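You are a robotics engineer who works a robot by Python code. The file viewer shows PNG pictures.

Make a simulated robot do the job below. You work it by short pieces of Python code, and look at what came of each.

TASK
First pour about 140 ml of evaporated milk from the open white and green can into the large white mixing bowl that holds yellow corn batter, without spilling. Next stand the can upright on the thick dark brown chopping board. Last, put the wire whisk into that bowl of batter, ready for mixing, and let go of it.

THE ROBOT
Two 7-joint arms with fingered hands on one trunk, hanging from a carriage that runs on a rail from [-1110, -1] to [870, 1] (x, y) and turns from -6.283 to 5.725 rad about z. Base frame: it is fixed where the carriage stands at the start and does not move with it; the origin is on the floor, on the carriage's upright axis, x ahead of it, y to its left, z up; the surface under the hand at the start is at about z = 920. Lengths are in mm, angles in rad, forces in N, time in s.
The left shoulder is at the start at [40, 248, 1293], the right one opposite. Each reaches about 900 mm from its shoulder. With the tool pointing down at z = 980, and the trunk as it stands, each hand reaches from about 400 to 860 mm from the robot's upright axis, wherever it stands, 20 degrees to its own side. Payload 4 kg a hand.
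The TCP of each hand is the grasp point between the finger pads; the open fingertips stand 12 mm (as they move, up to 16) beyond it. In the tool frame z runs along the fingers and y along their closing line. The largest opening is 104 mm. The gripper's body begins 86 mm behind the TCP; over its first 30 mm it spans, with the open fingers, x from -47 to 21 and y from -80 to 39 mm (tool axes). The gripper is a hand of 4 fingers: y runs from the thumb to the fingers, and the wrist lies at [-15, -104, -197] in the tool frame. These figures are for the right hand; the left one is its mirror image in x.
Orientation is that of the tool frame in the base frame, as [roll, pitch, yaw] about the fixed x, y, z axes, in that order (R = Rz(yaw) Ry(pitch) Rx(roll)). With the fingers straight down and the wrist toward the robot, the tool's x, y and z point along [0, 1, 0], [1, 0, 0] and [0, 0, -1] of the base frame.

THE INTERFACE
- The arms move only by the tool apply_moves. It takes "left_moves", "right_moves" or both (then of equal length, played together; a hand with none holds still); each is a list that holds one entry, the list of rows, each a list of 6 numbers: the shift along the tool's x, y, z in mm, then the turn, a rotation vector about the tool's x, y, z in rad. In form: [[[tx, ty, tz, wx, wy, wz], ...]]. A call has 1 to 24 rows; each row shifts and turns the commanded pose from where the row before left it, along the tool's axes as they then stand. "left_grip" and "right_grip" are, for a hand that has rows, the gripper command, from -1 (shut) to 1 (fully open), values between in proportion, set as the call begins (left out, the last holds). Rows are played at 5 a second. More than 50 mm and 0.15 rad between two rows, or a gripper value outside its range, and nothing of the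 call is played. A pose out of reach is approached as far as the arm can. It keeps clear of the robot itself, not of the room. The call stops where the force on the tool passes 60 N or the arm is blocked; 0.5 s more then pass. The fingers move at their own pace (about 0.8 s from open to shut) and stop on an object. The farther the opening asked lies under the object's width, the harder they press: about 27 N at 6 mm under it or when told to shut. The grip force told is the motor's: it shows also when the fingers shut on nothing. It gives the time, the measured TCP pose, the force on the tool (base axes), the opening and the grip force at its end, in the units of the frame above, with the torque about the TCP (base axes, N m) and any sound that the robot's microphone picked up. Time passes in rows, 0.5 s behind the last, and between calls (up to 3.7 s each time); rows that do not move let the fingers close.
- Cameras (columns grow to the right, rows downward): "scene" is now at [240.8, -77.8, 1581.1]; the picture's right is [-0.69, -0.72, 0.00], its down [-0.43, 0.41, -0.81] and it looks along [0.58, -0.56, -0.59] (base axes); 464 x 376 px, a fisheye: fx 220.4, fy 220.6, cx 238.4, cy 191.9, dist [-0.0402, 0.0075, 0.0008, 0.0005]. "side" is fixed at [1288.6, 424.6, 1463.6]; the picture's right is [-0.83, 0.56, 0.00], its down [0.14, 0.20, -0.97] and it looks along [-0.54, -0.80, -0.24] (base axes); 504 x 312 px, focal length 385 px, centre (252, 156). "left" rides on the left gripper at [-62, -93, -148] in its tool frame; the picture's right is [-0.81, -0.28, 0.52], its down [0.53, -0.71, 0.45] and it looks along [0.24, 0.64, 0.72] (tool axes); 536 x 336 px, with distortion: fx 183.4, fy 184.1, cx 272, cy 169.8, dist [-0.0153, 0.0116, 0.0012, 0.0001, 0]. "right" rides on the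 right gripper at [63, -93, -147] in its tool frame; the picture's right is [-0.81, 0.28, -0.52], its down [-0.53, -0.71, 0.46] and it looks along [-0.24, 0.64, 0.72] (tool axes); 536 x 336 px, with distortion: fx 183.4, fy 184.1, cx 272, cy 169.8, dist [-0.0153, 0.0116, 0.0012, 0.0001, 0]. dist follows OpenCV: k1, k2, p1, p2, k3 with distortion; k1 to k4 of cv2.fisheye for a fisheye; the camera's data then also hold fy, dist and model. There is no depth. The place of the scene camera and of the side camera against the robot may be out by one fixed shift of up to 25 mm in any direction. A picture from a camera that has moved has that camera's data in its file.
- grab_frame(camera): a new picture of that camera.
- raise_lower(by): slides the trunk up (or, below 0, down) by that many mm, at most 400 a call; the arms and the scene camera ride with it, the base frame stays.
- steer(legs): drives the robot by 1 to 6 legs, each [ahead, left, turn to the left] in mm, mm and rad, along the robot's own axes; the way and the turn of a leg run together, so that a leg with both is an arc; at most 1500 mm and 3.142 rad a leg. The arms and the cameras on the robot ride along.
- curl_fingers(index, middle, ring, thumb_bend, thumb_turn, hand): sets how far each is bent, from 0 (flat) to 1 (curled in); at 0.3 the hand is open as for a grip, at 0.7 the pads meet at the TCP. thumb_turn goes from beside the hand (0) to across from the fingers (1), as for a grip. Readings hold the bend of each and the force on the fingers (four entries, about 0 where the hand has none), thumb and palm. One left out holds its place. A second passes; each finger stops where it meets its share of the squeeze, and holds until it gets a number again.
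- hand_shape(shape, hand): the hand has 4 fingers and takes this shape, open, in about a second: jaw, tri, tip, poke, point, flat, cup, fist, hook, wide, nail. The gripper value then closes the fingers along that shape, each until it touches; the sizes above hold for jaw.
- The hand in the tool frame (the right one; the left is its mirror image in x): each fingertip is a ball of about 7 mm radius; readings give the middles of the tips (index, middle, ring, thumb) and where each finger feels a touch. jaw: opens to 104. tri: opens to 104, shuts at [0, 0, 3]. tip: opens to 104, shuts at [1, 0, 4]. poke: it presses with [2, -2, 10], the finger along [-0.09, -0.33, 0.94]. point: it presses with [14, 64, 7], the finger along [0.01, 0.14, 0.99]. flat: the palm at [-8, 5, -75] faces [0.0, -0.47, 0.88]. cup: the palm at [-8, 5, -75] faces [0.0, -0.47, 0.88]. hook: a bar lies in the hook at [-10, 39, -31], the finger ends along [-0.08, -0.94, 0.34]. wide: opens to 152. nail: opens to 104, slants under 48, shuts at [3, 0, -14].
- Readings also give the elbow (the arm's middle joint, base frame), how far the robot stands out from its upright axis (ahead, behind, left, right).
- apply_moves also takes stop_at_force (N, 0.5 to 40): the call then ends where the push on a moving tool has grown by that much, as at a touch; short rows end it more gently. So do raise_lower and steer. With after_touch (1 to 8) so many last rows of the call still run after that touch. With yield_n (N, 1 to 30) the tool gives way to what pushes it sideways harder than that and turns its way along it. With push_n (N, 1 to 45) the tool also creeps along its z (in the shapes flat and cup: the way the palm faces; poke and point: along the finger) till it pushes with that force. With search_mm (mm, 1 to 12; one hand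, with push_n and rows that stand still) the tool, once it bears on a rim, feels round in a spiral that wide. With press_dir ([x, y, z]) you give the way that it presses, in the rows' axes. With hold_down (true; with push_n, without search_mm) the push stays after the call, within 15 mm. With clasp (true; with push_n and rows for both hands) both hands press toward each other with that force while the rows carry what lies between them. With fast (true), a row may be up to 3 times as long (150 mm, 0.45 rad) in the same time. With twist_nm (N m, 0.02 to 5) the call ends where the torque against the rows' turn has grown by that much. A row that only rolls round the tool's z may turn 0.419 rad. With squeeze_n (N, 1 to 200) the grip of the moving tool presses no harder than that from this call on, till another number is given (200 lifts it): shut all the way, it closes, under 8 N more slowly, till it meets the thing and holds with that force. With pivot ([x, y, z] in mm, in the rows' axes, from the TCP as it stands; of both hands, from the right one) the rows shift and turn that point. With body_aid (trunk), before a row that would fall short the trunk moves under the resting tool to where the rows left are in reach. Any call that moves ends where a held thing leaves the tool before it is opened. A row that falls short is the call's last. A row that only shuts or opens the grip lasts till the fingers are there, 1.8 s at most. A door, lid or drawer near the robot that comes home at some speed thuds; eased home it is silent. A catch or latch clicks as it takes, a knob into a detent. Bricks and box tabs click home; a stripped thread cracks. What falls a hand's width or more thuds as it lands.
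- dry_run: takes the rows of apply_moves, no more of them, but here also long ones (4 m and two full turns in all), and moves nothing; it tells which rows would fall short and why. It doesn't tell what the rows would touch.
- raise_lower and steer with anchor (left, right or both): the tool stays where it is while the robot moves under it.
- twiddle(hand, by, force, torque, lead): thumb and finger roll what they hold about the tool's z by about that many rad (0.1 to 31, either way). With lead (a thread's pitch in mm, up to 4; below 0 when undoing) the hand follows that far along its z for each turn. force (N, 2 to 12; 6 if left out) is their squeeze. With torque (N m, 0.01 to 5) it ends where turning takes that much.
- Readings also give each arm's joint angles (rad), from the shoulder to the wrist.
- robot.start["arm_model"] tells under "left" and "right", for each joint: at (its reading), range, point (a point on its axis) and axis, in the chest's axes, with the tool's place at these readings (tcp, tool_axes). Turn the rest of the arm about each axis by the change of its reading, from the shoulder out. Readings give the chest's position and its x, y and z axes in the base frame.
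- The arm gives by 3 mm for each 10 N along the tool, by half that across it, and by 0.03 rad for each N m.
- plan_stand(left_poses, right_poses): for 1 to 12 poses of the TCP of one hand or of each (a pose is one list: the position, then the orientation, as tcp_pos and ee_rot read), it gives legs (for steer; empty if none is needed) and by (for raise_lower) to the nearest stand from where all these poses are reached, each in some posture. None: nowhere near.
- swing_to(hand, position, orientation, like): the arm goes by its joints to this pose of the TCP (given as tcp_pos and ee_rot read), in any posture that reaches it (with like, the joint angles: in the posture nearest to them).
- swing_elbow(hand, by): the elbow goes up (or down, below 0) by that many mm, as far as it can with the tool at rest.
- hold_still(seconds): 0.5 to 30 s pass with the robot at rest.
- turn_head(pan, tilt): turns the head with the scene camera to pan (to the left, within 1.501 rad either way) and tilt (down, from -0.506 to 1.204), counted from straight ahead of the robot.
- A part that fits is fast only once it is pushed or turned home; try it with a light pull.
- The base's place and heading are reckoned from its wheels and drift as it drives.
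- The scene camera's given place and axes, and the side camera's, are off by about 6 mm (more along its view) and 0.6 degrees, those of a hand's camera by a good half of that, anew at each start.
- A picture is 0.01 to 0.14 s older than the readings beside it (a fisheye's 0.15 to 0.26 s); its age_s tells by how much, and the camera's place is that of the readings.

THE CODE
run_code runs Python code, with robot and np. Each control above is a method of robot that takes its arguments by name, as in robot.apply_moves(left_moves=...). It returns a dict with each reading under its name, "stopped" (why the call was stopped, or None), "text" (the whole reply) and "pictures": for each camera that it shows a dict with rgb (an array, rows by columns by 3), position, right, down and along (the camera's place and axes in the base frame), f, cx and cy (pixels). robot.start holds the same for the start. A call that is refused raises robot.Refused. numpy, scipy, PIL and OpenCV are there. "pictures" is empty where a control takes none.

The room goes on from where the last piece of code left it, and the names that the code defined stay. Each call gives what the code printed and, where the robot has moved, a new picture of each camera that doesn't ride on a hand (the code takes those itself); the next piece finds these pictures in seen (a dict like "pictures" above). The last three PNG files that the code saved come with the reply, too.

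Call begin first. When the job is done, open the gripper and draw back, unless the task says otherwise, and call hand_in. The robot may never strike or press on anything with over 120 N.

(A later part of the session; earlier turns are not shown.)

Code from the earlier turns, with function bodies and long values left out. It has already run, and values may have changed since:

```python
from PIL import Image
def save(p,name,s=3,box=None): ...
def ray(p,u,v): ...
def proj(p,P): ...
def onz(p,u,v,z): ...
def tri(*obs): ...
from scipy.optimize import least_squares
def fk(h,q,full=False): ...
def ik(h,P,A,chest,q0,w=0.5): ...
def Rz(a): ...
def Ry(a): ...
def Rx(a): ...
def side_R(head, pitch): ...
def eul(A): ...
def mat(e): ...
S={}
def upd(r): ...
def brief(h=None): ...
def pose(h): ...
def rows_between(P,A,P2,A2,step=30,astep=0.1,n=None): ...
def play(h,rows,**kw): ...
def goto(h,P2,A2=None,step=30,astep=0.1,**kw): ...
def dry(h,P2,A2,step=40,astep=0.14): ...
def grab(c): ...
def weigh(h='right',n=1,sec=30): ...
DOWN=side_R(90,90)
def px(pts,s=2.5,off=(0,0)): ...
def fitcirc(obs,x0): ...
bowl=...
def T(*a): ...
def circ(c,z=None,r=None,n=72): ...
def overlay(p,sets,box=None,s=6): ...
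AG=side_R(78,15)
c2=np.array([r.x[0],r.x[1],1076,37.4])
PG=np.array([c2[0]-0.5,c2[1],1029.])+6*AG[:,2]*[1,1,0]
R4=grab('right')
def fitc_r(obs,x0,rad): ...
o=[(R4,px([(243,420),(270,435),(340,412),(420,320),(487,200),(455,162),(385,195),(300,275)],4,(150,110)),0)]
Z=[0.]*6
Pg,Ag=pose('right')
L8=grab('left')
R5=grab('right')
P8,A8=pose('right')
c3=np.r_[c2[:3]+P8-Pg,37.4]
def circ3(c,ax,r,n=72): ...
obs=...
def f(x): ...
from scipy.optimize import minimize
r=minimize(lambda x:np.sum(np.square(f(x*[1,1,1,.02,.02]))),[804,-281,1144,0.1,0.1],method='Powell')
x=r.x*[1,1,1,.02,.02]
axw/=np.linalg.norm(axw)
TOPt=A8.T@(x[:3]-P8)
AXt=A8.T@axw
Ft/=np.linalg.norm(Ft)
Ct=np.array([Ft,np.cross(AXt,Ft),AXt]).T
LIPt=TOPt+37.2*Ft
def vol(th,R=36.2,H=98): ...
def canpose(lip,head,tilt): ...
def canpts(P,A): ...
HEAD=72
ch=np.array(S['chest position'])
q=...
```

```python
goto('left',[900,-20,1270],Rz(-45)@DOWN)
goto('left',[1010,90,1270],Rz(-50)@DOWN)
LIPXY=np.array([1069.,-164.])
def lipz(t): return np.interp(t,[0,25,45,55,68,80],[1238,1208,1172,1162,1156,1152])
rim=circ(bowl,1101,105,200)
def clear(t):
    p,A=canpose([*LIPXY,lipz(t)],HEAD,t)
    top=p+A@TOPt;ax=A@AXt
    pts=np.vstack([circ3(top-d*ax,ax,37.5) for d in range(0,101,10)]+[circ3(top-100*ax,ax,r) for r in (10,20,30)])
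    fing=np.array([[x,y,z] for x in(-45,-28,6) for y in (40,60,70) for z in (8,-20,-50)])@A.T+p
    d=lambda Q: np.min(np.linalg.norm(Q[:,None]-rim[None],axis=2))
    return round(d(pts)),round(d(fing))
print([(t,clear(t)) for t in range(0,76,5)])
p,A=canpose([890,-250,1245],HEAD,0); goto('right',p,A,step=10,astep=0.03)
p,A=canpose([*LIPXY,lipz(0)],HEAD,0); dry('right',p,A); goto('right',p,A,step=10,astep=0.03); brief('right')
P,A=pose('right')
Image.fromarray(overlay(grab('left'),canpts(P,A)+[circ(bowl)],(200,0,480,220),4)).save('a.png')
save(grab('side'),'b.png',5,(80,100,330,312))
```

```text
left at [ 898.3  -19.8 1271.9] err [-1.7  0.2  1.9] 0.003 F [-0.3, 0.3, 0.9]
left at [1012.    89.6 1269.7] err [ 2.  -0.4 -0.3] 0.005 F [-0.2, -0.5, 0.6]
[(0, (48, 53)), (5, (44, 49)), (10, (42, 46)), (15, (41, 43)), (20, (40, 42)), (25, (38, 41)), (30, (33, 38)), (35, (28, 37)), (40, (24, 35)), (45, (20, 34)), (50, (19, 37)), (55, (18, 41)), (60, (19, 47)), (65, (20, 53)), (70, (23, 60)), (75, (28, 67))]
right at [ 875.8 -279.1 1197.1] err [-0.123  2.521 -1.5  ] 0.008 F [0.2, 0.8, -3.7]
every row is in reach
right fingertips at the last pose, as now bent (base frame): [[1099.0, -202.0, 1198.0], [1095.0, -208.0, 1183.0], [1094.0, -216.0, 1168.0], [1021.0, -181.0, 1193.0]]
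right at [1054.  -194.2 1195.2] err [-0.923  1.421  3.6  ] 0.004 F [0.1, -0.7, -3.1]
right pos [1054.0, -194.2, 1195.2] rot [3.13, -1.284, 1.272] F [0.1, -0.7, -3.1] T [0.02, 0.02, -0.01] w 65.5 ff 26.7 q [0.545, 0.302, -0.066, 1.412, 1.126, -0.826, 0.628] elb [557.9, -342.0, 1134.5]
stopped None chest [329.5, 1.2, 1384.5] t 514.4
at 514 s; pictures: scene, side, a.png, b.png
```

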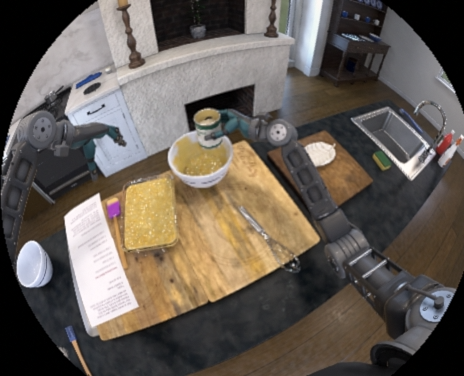

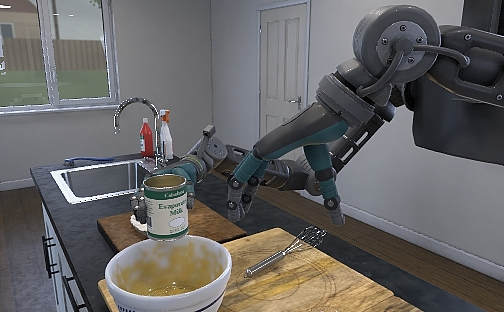

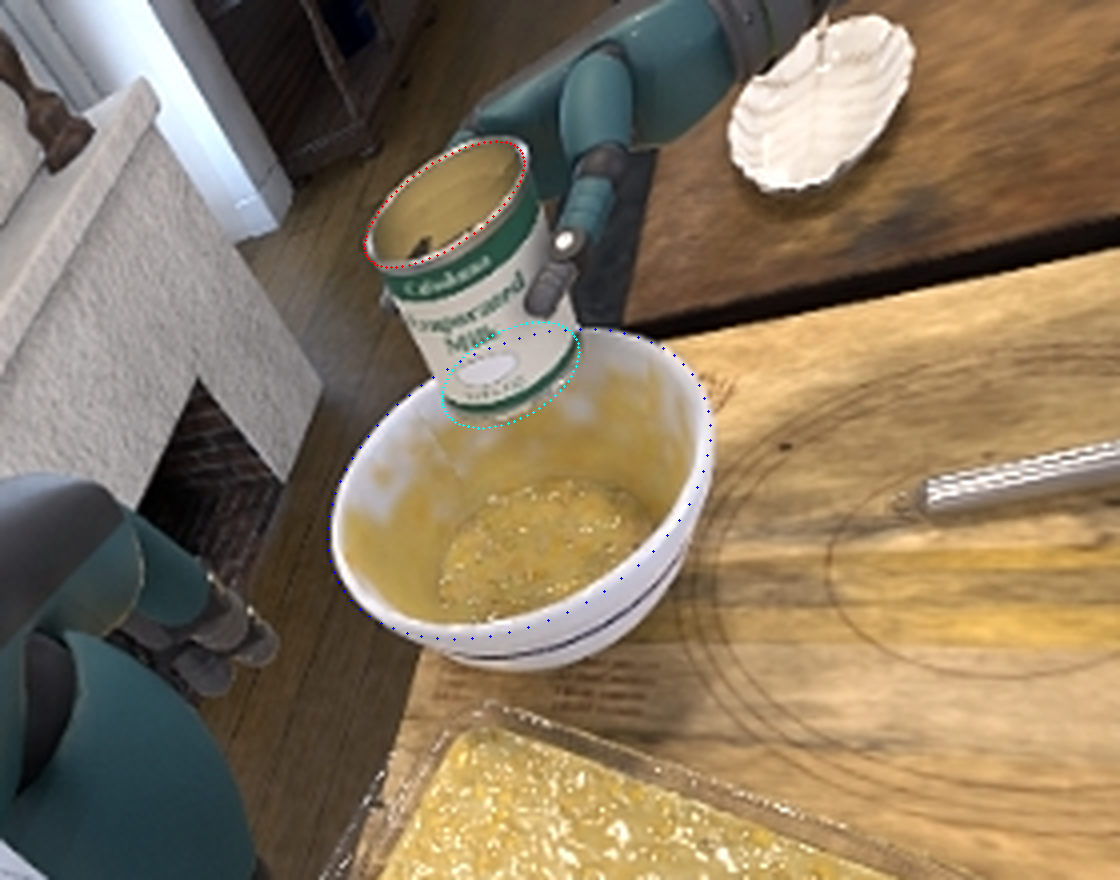

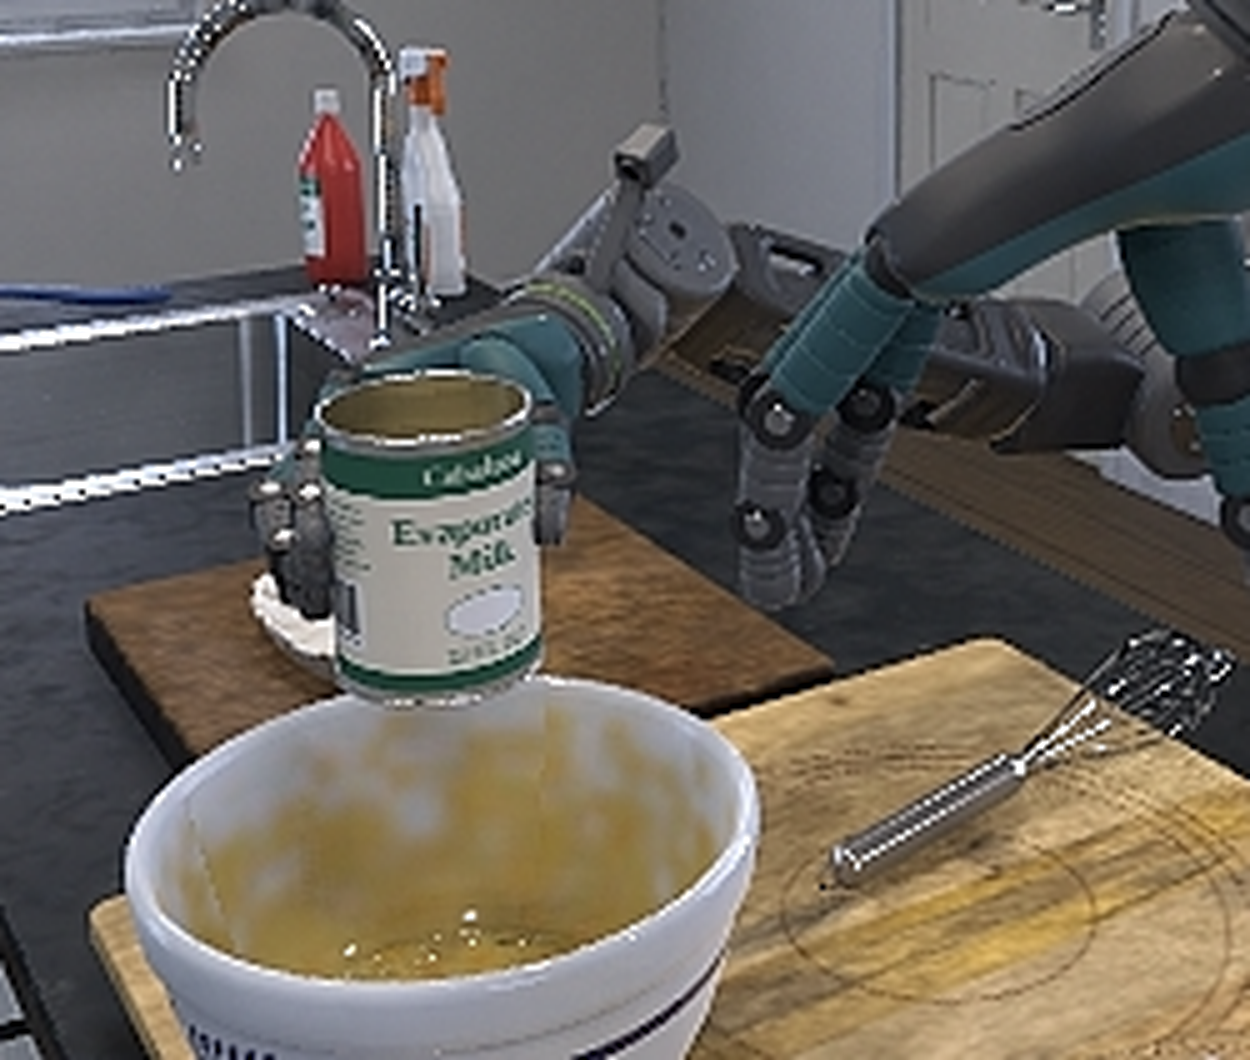

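```python
def curtilt():
    P,A=pose('right'); ax=A@AXt; return float(np.degrees(np.arctan2(ax@(Rz(HEAD)@[1,0,0]),ax[2])))
def tilt_to(t1,rate=2.0,hold=0):
    t0=curtilt(); n=max(1,int(np.ceil(abs(t1-t0)/rate))); P,A=pose('right'); rows=[]
    for t in np.linspace(t0,t1,n+1)[1:]:
        p,a=canpose([*LIPXY,lipz(t)],HEAD,t); rows+=rows_between(P,A,p,a,n=1); P,A=p,a
    rows+=[Z]*hold
    r=play('right',rows); P,A=pose('right'); print('tilt',round(curtilt(),2),'lip',P+A@LIPt,'F',S['right_ft_force'],S['right_finger forces'])
    if 'sound' in r['text']: print([l for l in r['text'].split('\n') if 'sound' in l])
def views():
    P,A=pose('right')
    Image.fromarray(overlay(grab('left'),canpts(P,A),(250,20,430,190),5)).save('a.png')
    save(grab('side'),'b.png',6,(90,150,260,312))
    save(grab('right'),'c.png',4,(150,100,400,320))
tilt_to(40,2.0)
W1=weigh('right',4); print(curtilt())
views()
```

```text
tilt 39.76 lip [1069.075 -167.188 1180.572] F [0.3, -0.2, -2.8] [13.7, 13.0, 3.1, 0.0, 28.6, 0.0]
Fz [-3.02 -2.97 -2.97 -2.98] mean [ 0.008  0.015 -2.985]
39.75848514919728
at 639 s; pictures: scene, side, a.png, b.png, c.png
```

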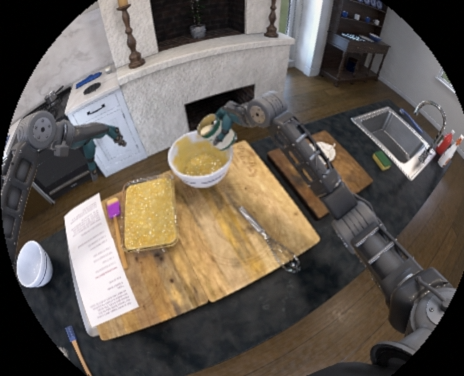

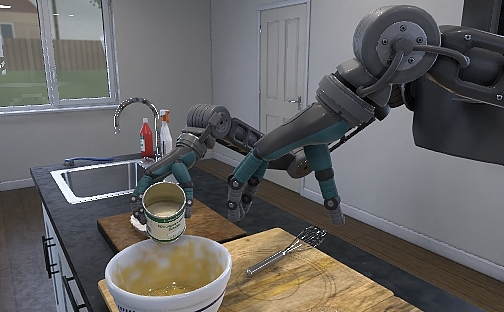

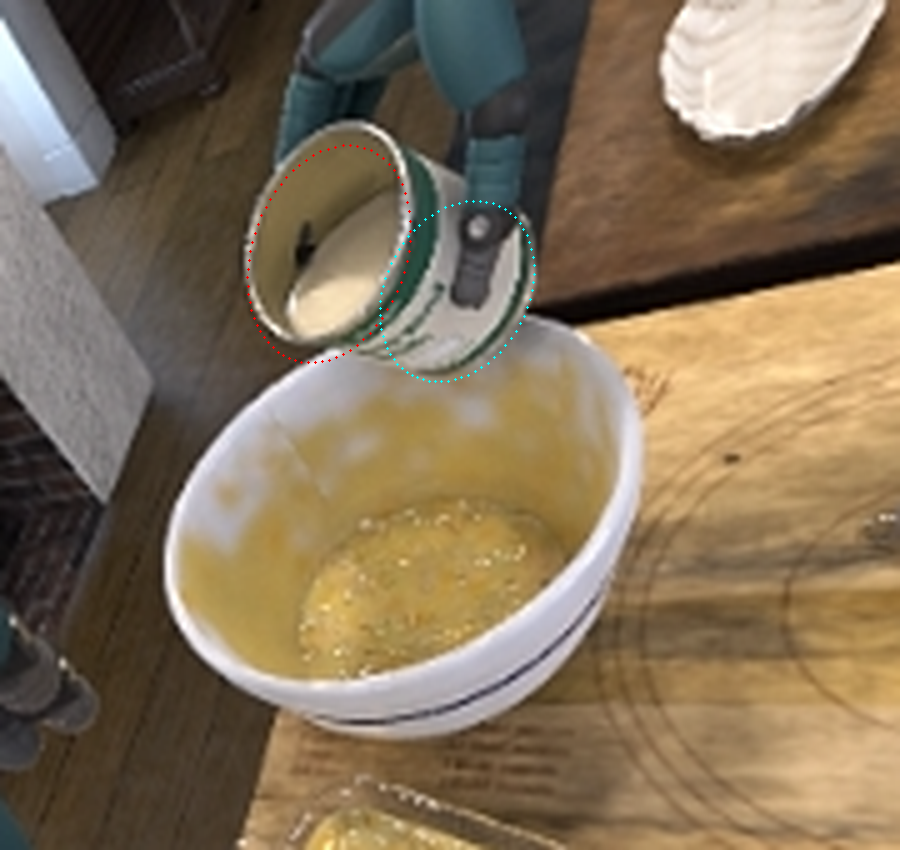

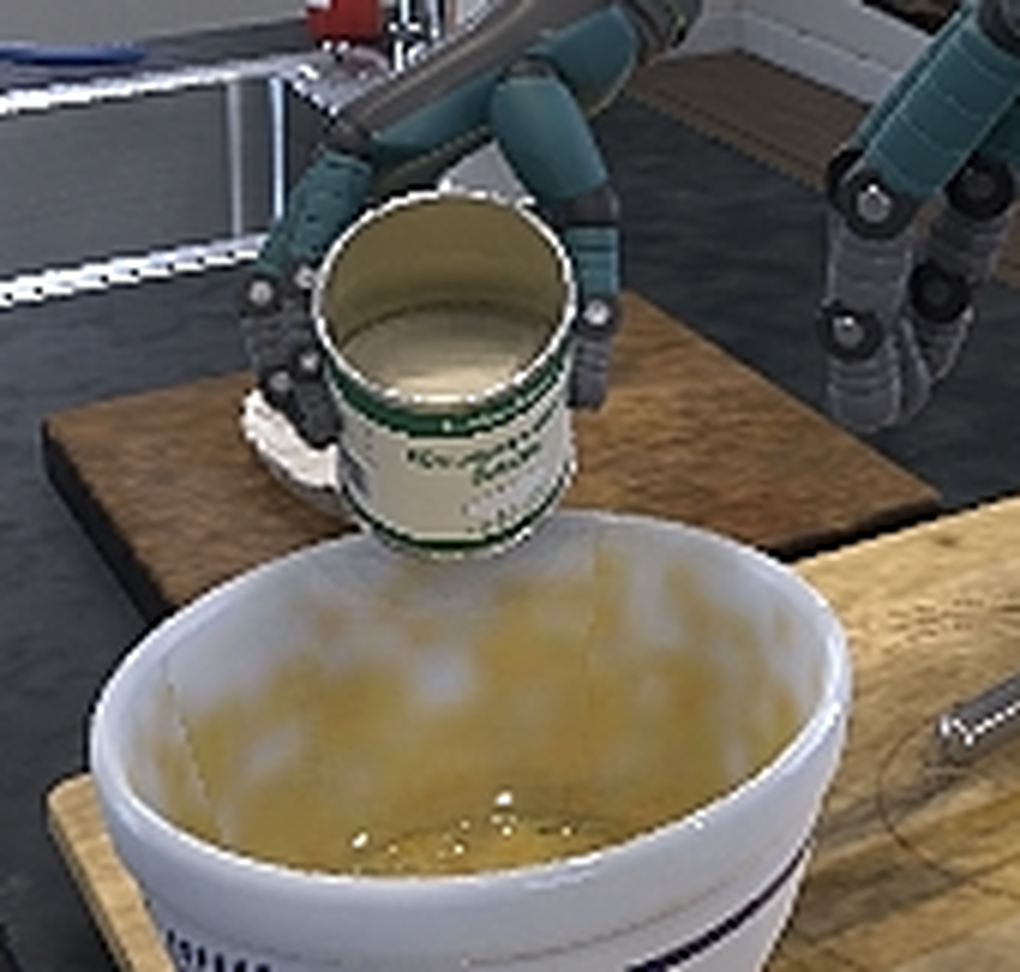

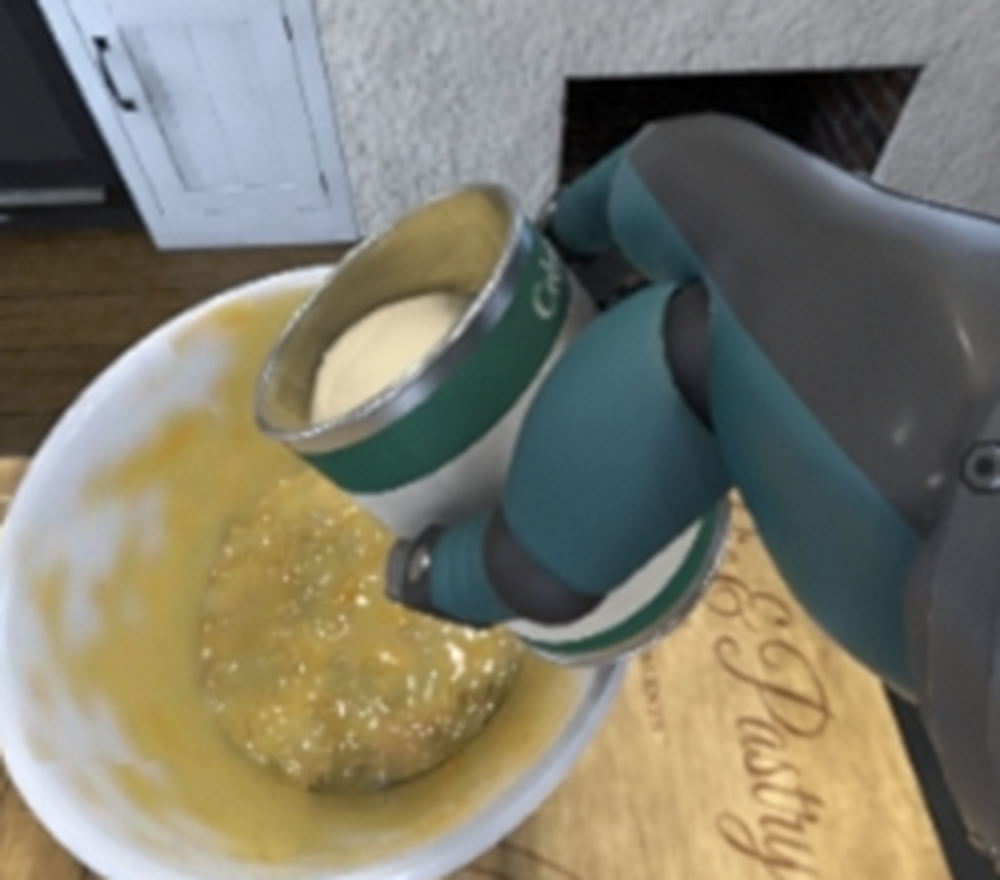

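```python
WF=2.978
tilt_to(60,1.2)
views()
r=upd(robot.hold_still(seconds=6)); print(r['right_mean force'])
Wa=weigh('right',2); print('poured N',WF+Wa[2],'ml',(WF+Wa[2])/9.81/1.06*1000)
P,A=pose('right')
Image.fromarray(np.hstack([overlay(grab('left'),canpts(P,A),(250,20,430,190),4),overlay(grab('right'),canpts(P,A),(150,130,350,300),4)])).save('c.png')
```

```text
tilt 60.04 lip [1069.212 -165.793 1159.638] F [0.3, 0.4, -2.9] [13.7, 13.0, 3.0, 0.0, 28.4, 0.0]
[-0.09, 0.02, -2.48]
Fz [-2.4  -2.38] mean [ 0.03  0.   -2.39]
poured N 0.5880000000000005 ml 56.546073509895606
at 710 s; pictures: scene, side, a.png, b.png, c.png
```

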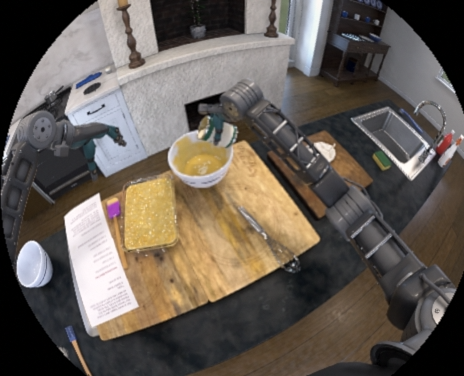

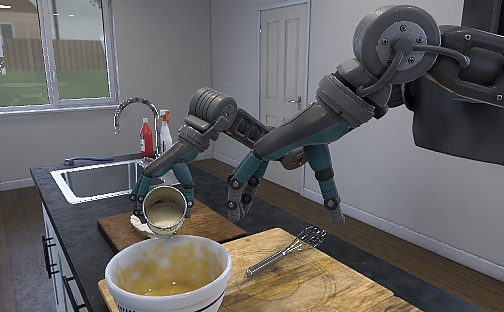

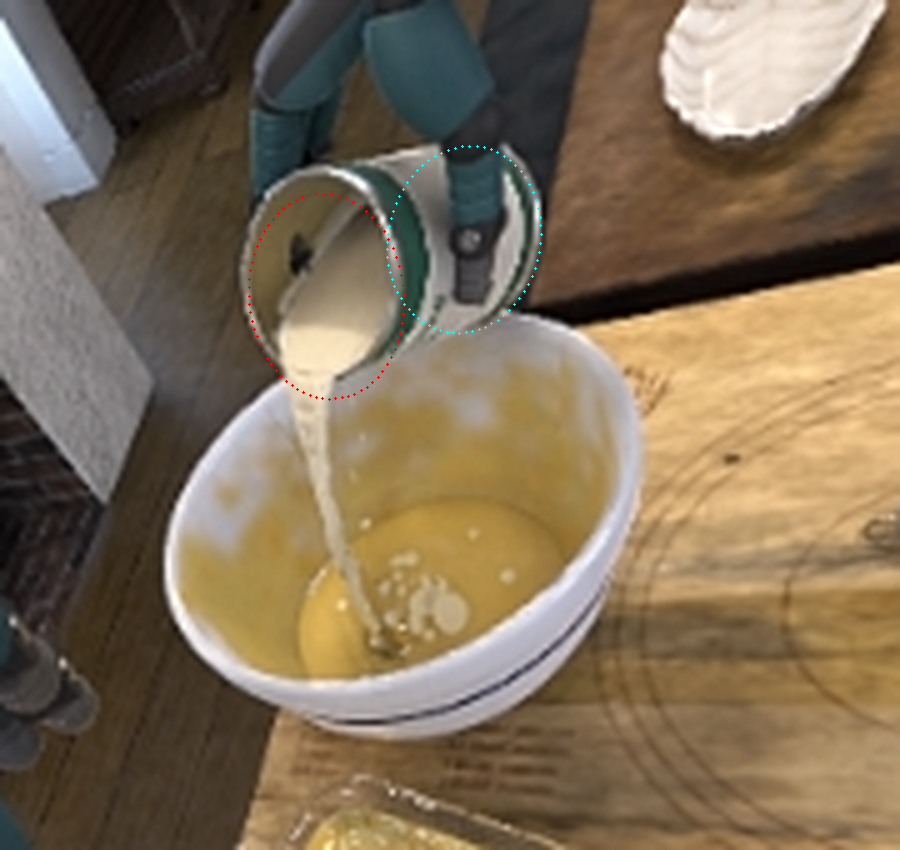

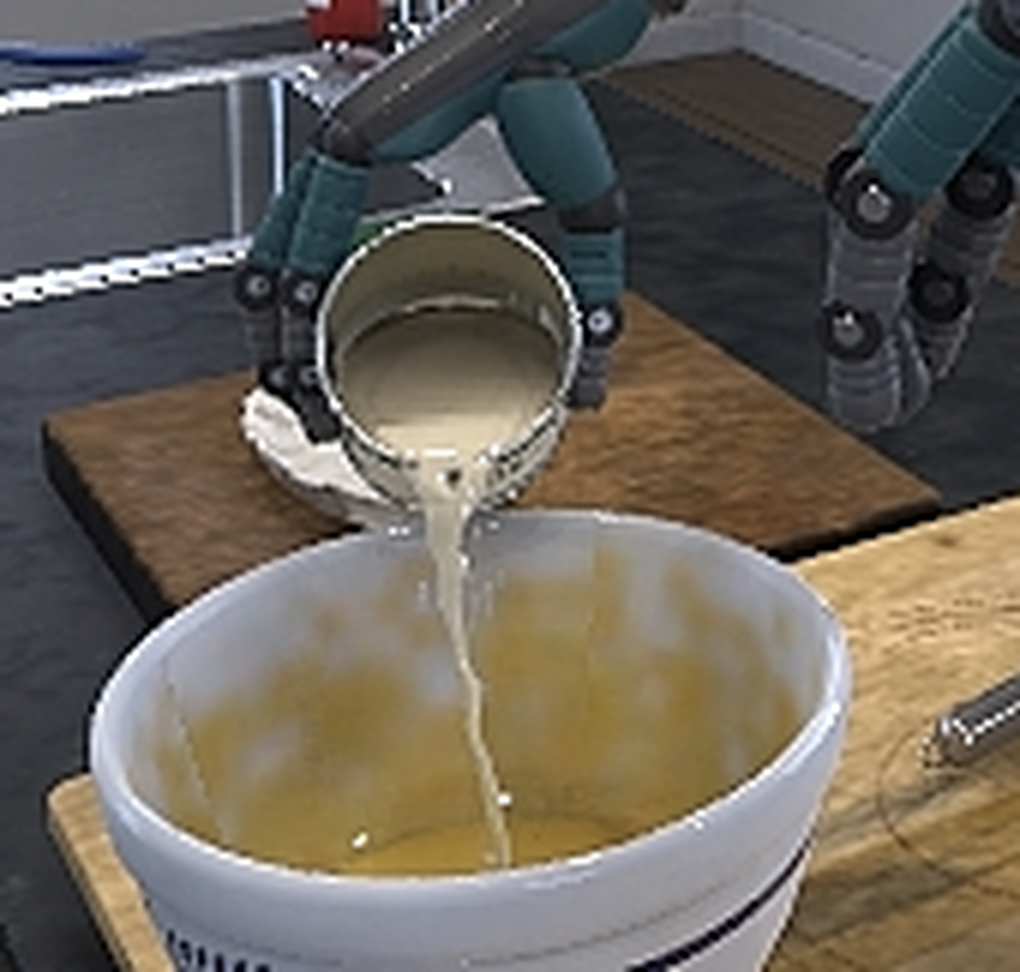

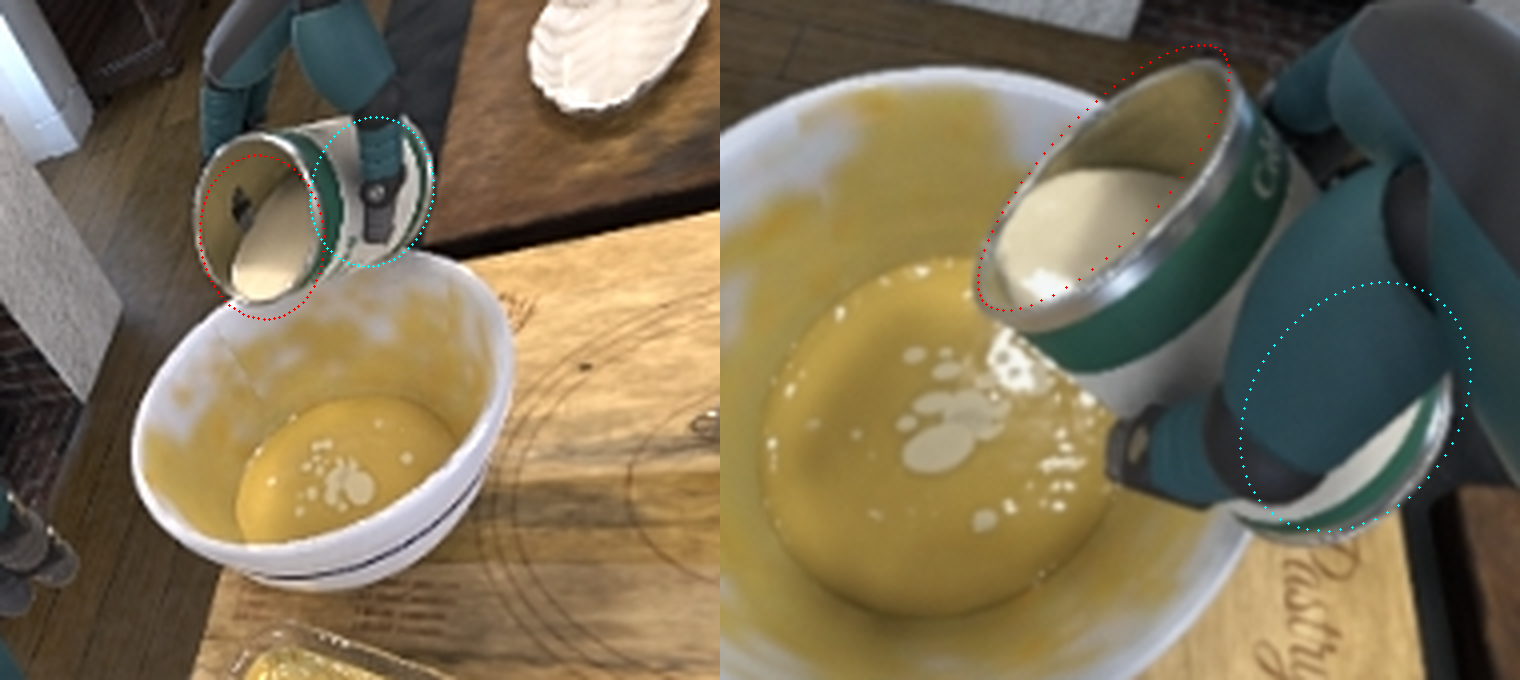

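```python
tilt_to(68,1.0)
views()
r=upd(robot.hold_still(seconds=8)); print(r['right_mean force'])
Wb=weigh('right',3); print(curtilt(),'poured N',WF+Wb[2],'ml',(WF+Wb[2])/9.81/1.06*1000)
```

```text
tilt 67.95 lip [1069.714 -162.387 1157.1  ] F [0.2, 0.1, -1.6] [13.7, 13.0, 3.0, 0.1, 28.5, 0.0]
[-0.03, -0.03, -1.76]
Fz [-1.72 -1.75 -1.73] mean [ 0.04   0.    -1.733]
67.95000646131105 poured N 1.244666666666667 ml 119.69560004872453
at 811 s; pictures: scene, side, a.png, b.png, c.png
```

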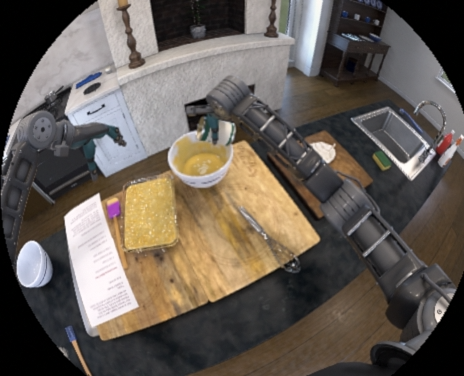

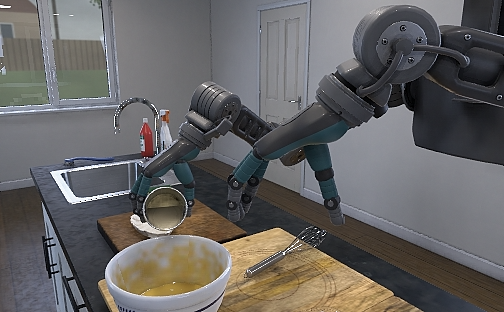

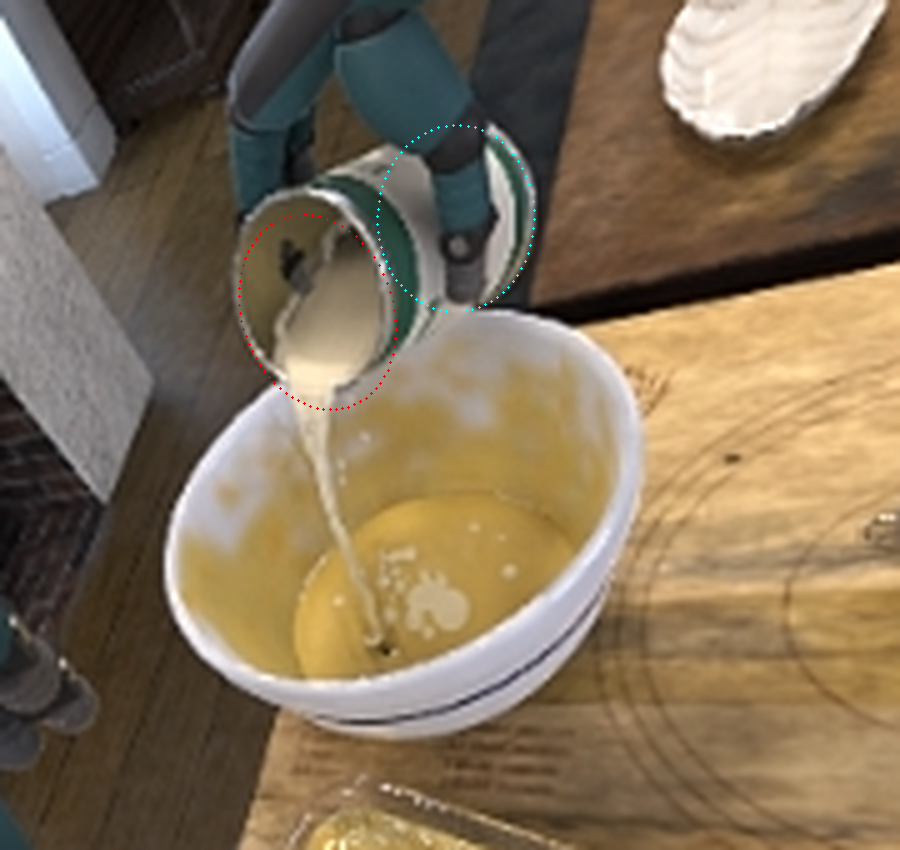

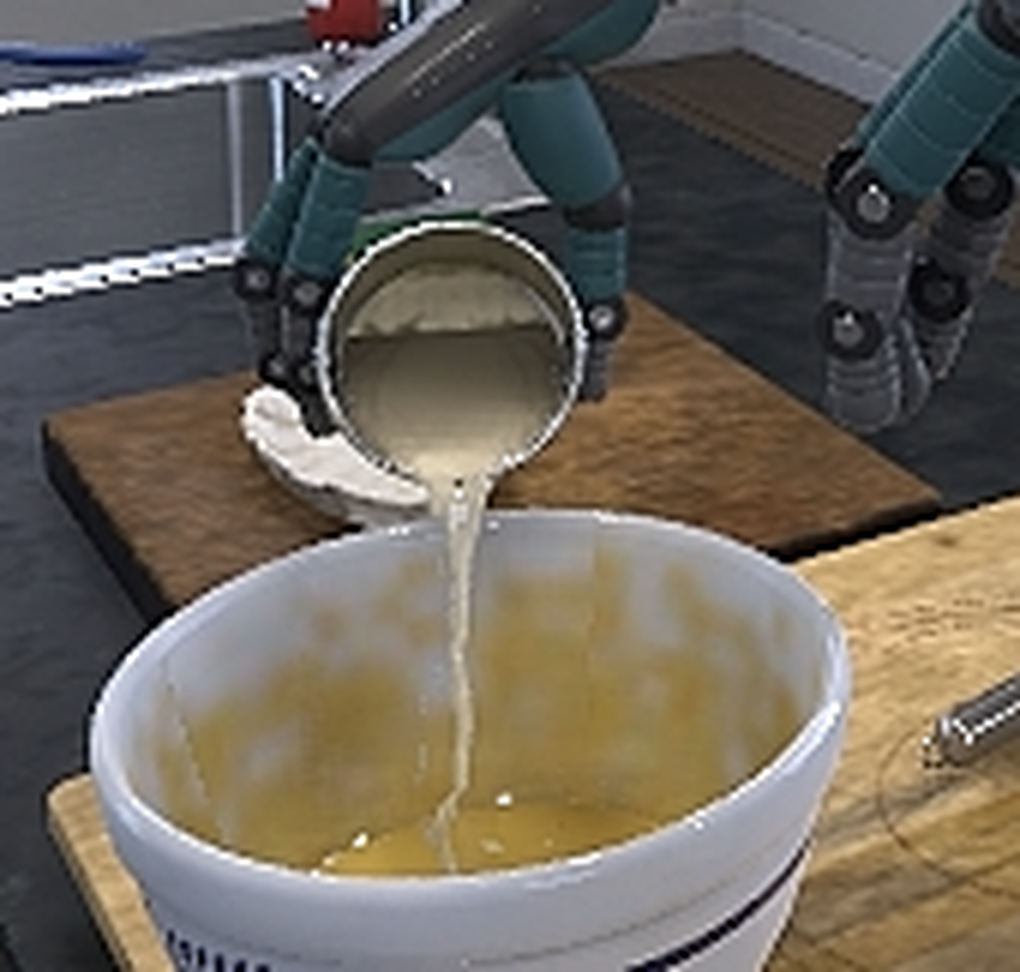

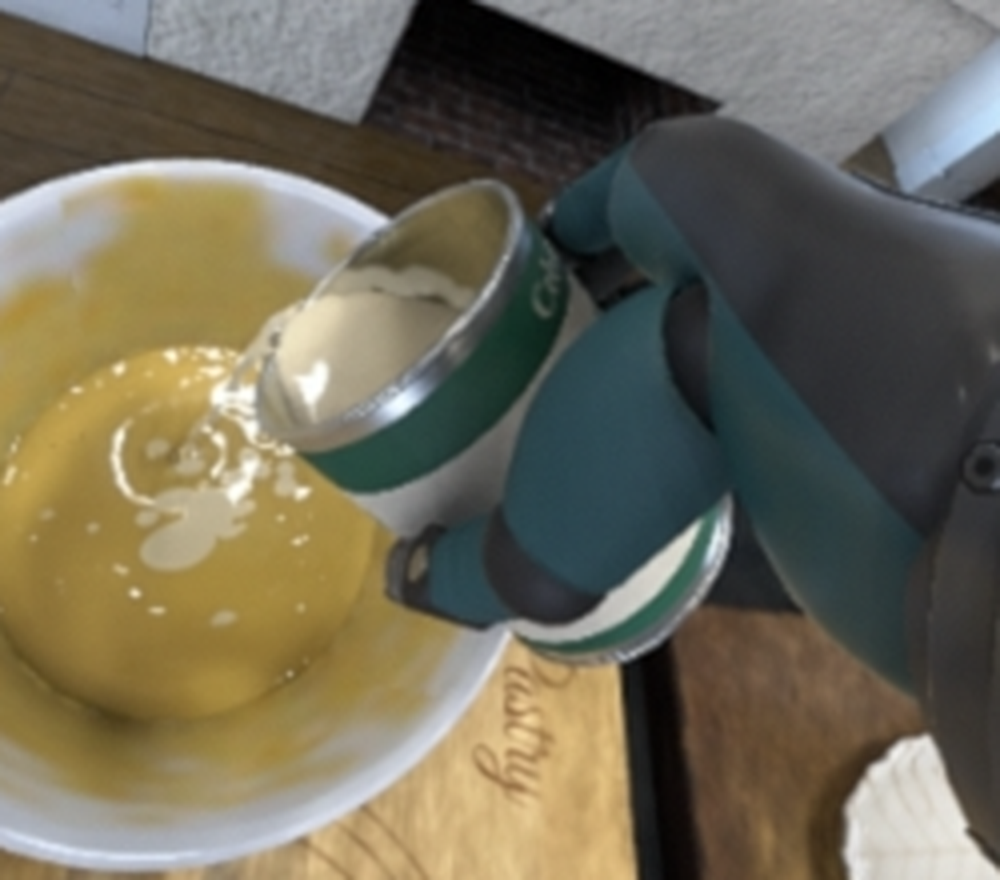

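```python
tilt_to(70.75,0.7)
r=upd(robot.hold_still(seconds=10)); print(r['right_mean force'])
Wc=weigh('right',5); print(curtilt(),'poured N',WF+Wc[2],'ml',(WF+Wc[2])/9.81/1.06*1000)
views()
```

```text
tilt 70.93 lip [1068.333 -165.334 1154.648] F [0.2, 0.9, -2.0] [13.6, 12.9, 3.0, 0.0, 28.3, 0.1]
[0.03, -0.04, -1.54]
Fz [-1.52 -1.6  -1.52 -1.56 -1.48] mean [-0.006  0.004 -1.536]
70.92806054823316 poured N 1.442 ml 138.672513607601
at 973 s; pictures: scene, side, a.png, b.png, c.png
```

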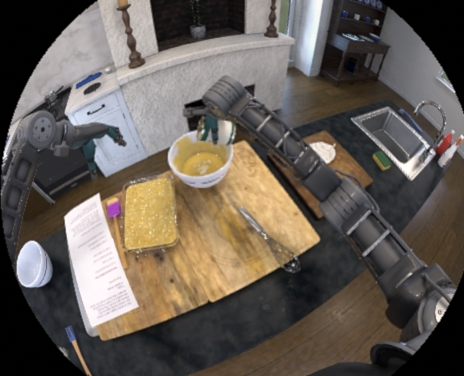

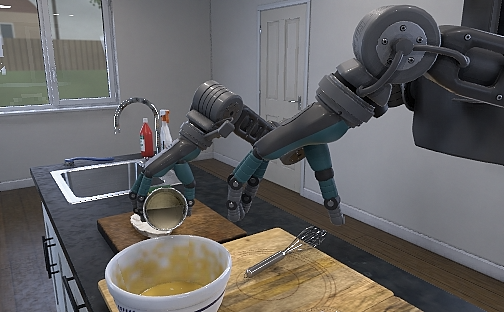

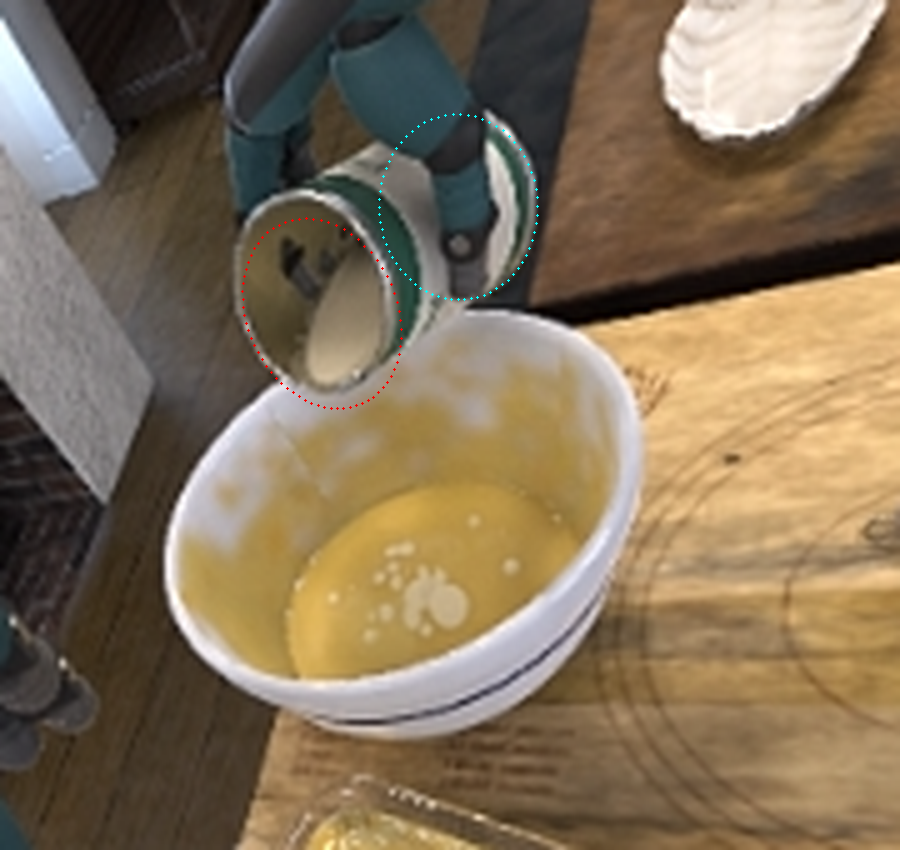

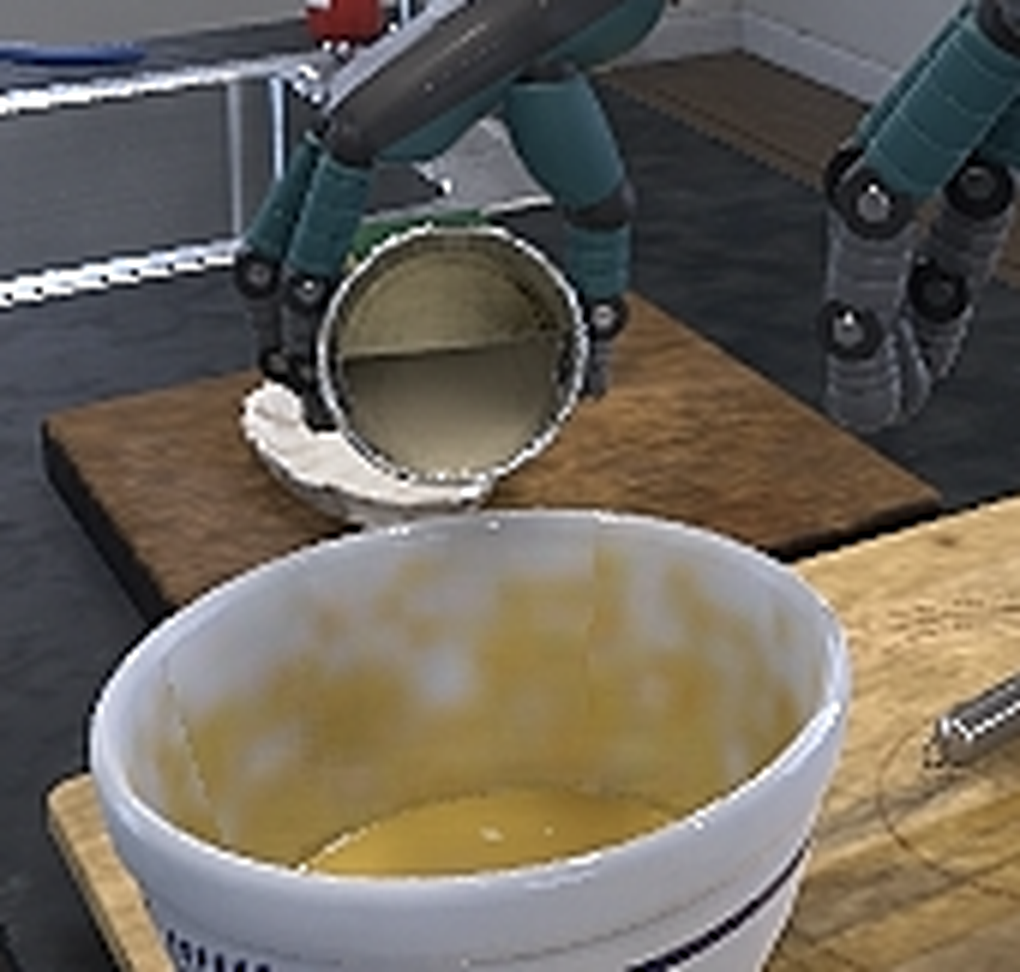

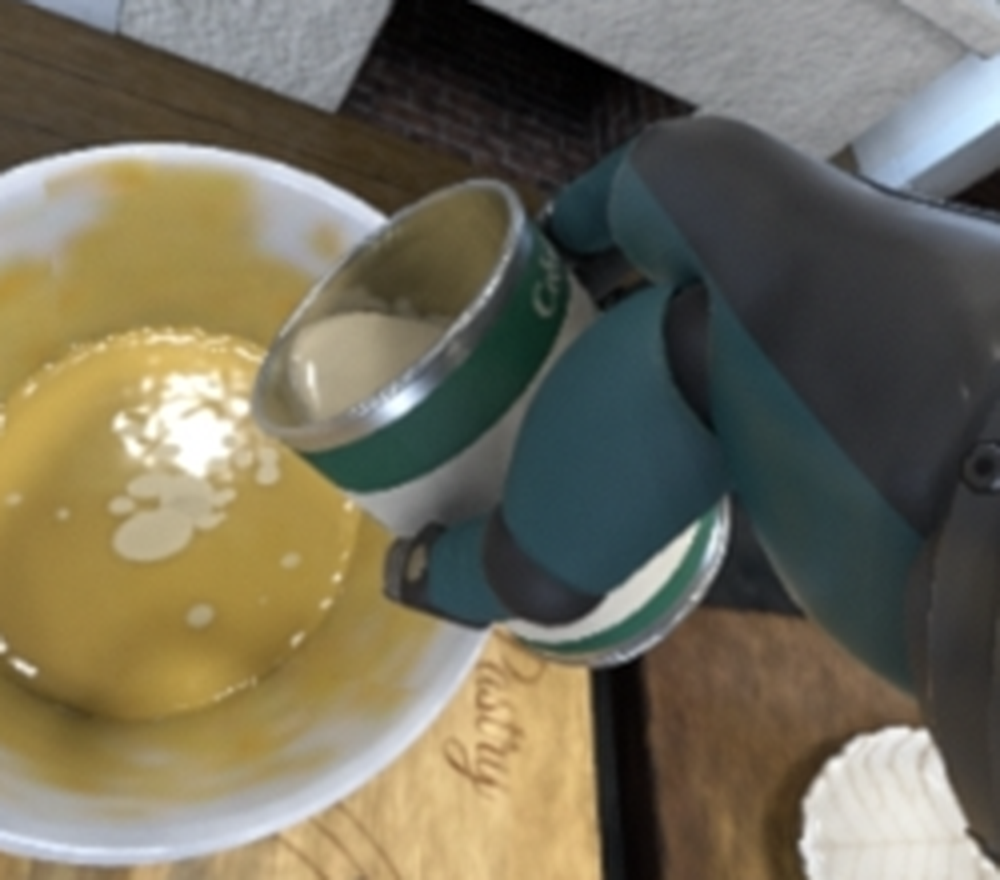

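```python
tilt_to(45,2.0)
upd(robot.hold_still(seconds=2))
tilt_to(4,2.0)
Wd=weigh('right',3); print('ml',(WF+Wd[2])/9.81/1.06*1000)
P9,A9=pose('right'); L9=grab('left'); R9=grab('right'); S9=grab('side')
Image.fromarray(overlay(L9,canpts(P9,A9),(270,10,380,130),8)).save('a.png')
Image.fromarray(overlay(R9,canpts(P9,A9),(200,130,350,280),6)).save('b.png')
save(S9,'c.png',8,(120,150,220,260))
```

```text
tilt 45.26 lip [1069.676 -162.796 1171.423] F [-0.5, 0.4, -2.4] [14.0, 14.4, 3.6, 0.1, 30.5, 0.0]
tilt 4.12 lip [1068.405 -164.416 1235.181] F [0.0, -0.2, -1.6] [12.9, 14.6, 3.4, 0.1, 29.5, 0.1]
Fz [-1.49 -1.54 -1.47] mean [ 0.003  0.01  -1.5  ]
ml 142.13451810820686
at 1073 s; pictures: scene, side, a.png, b.png, c.png
```

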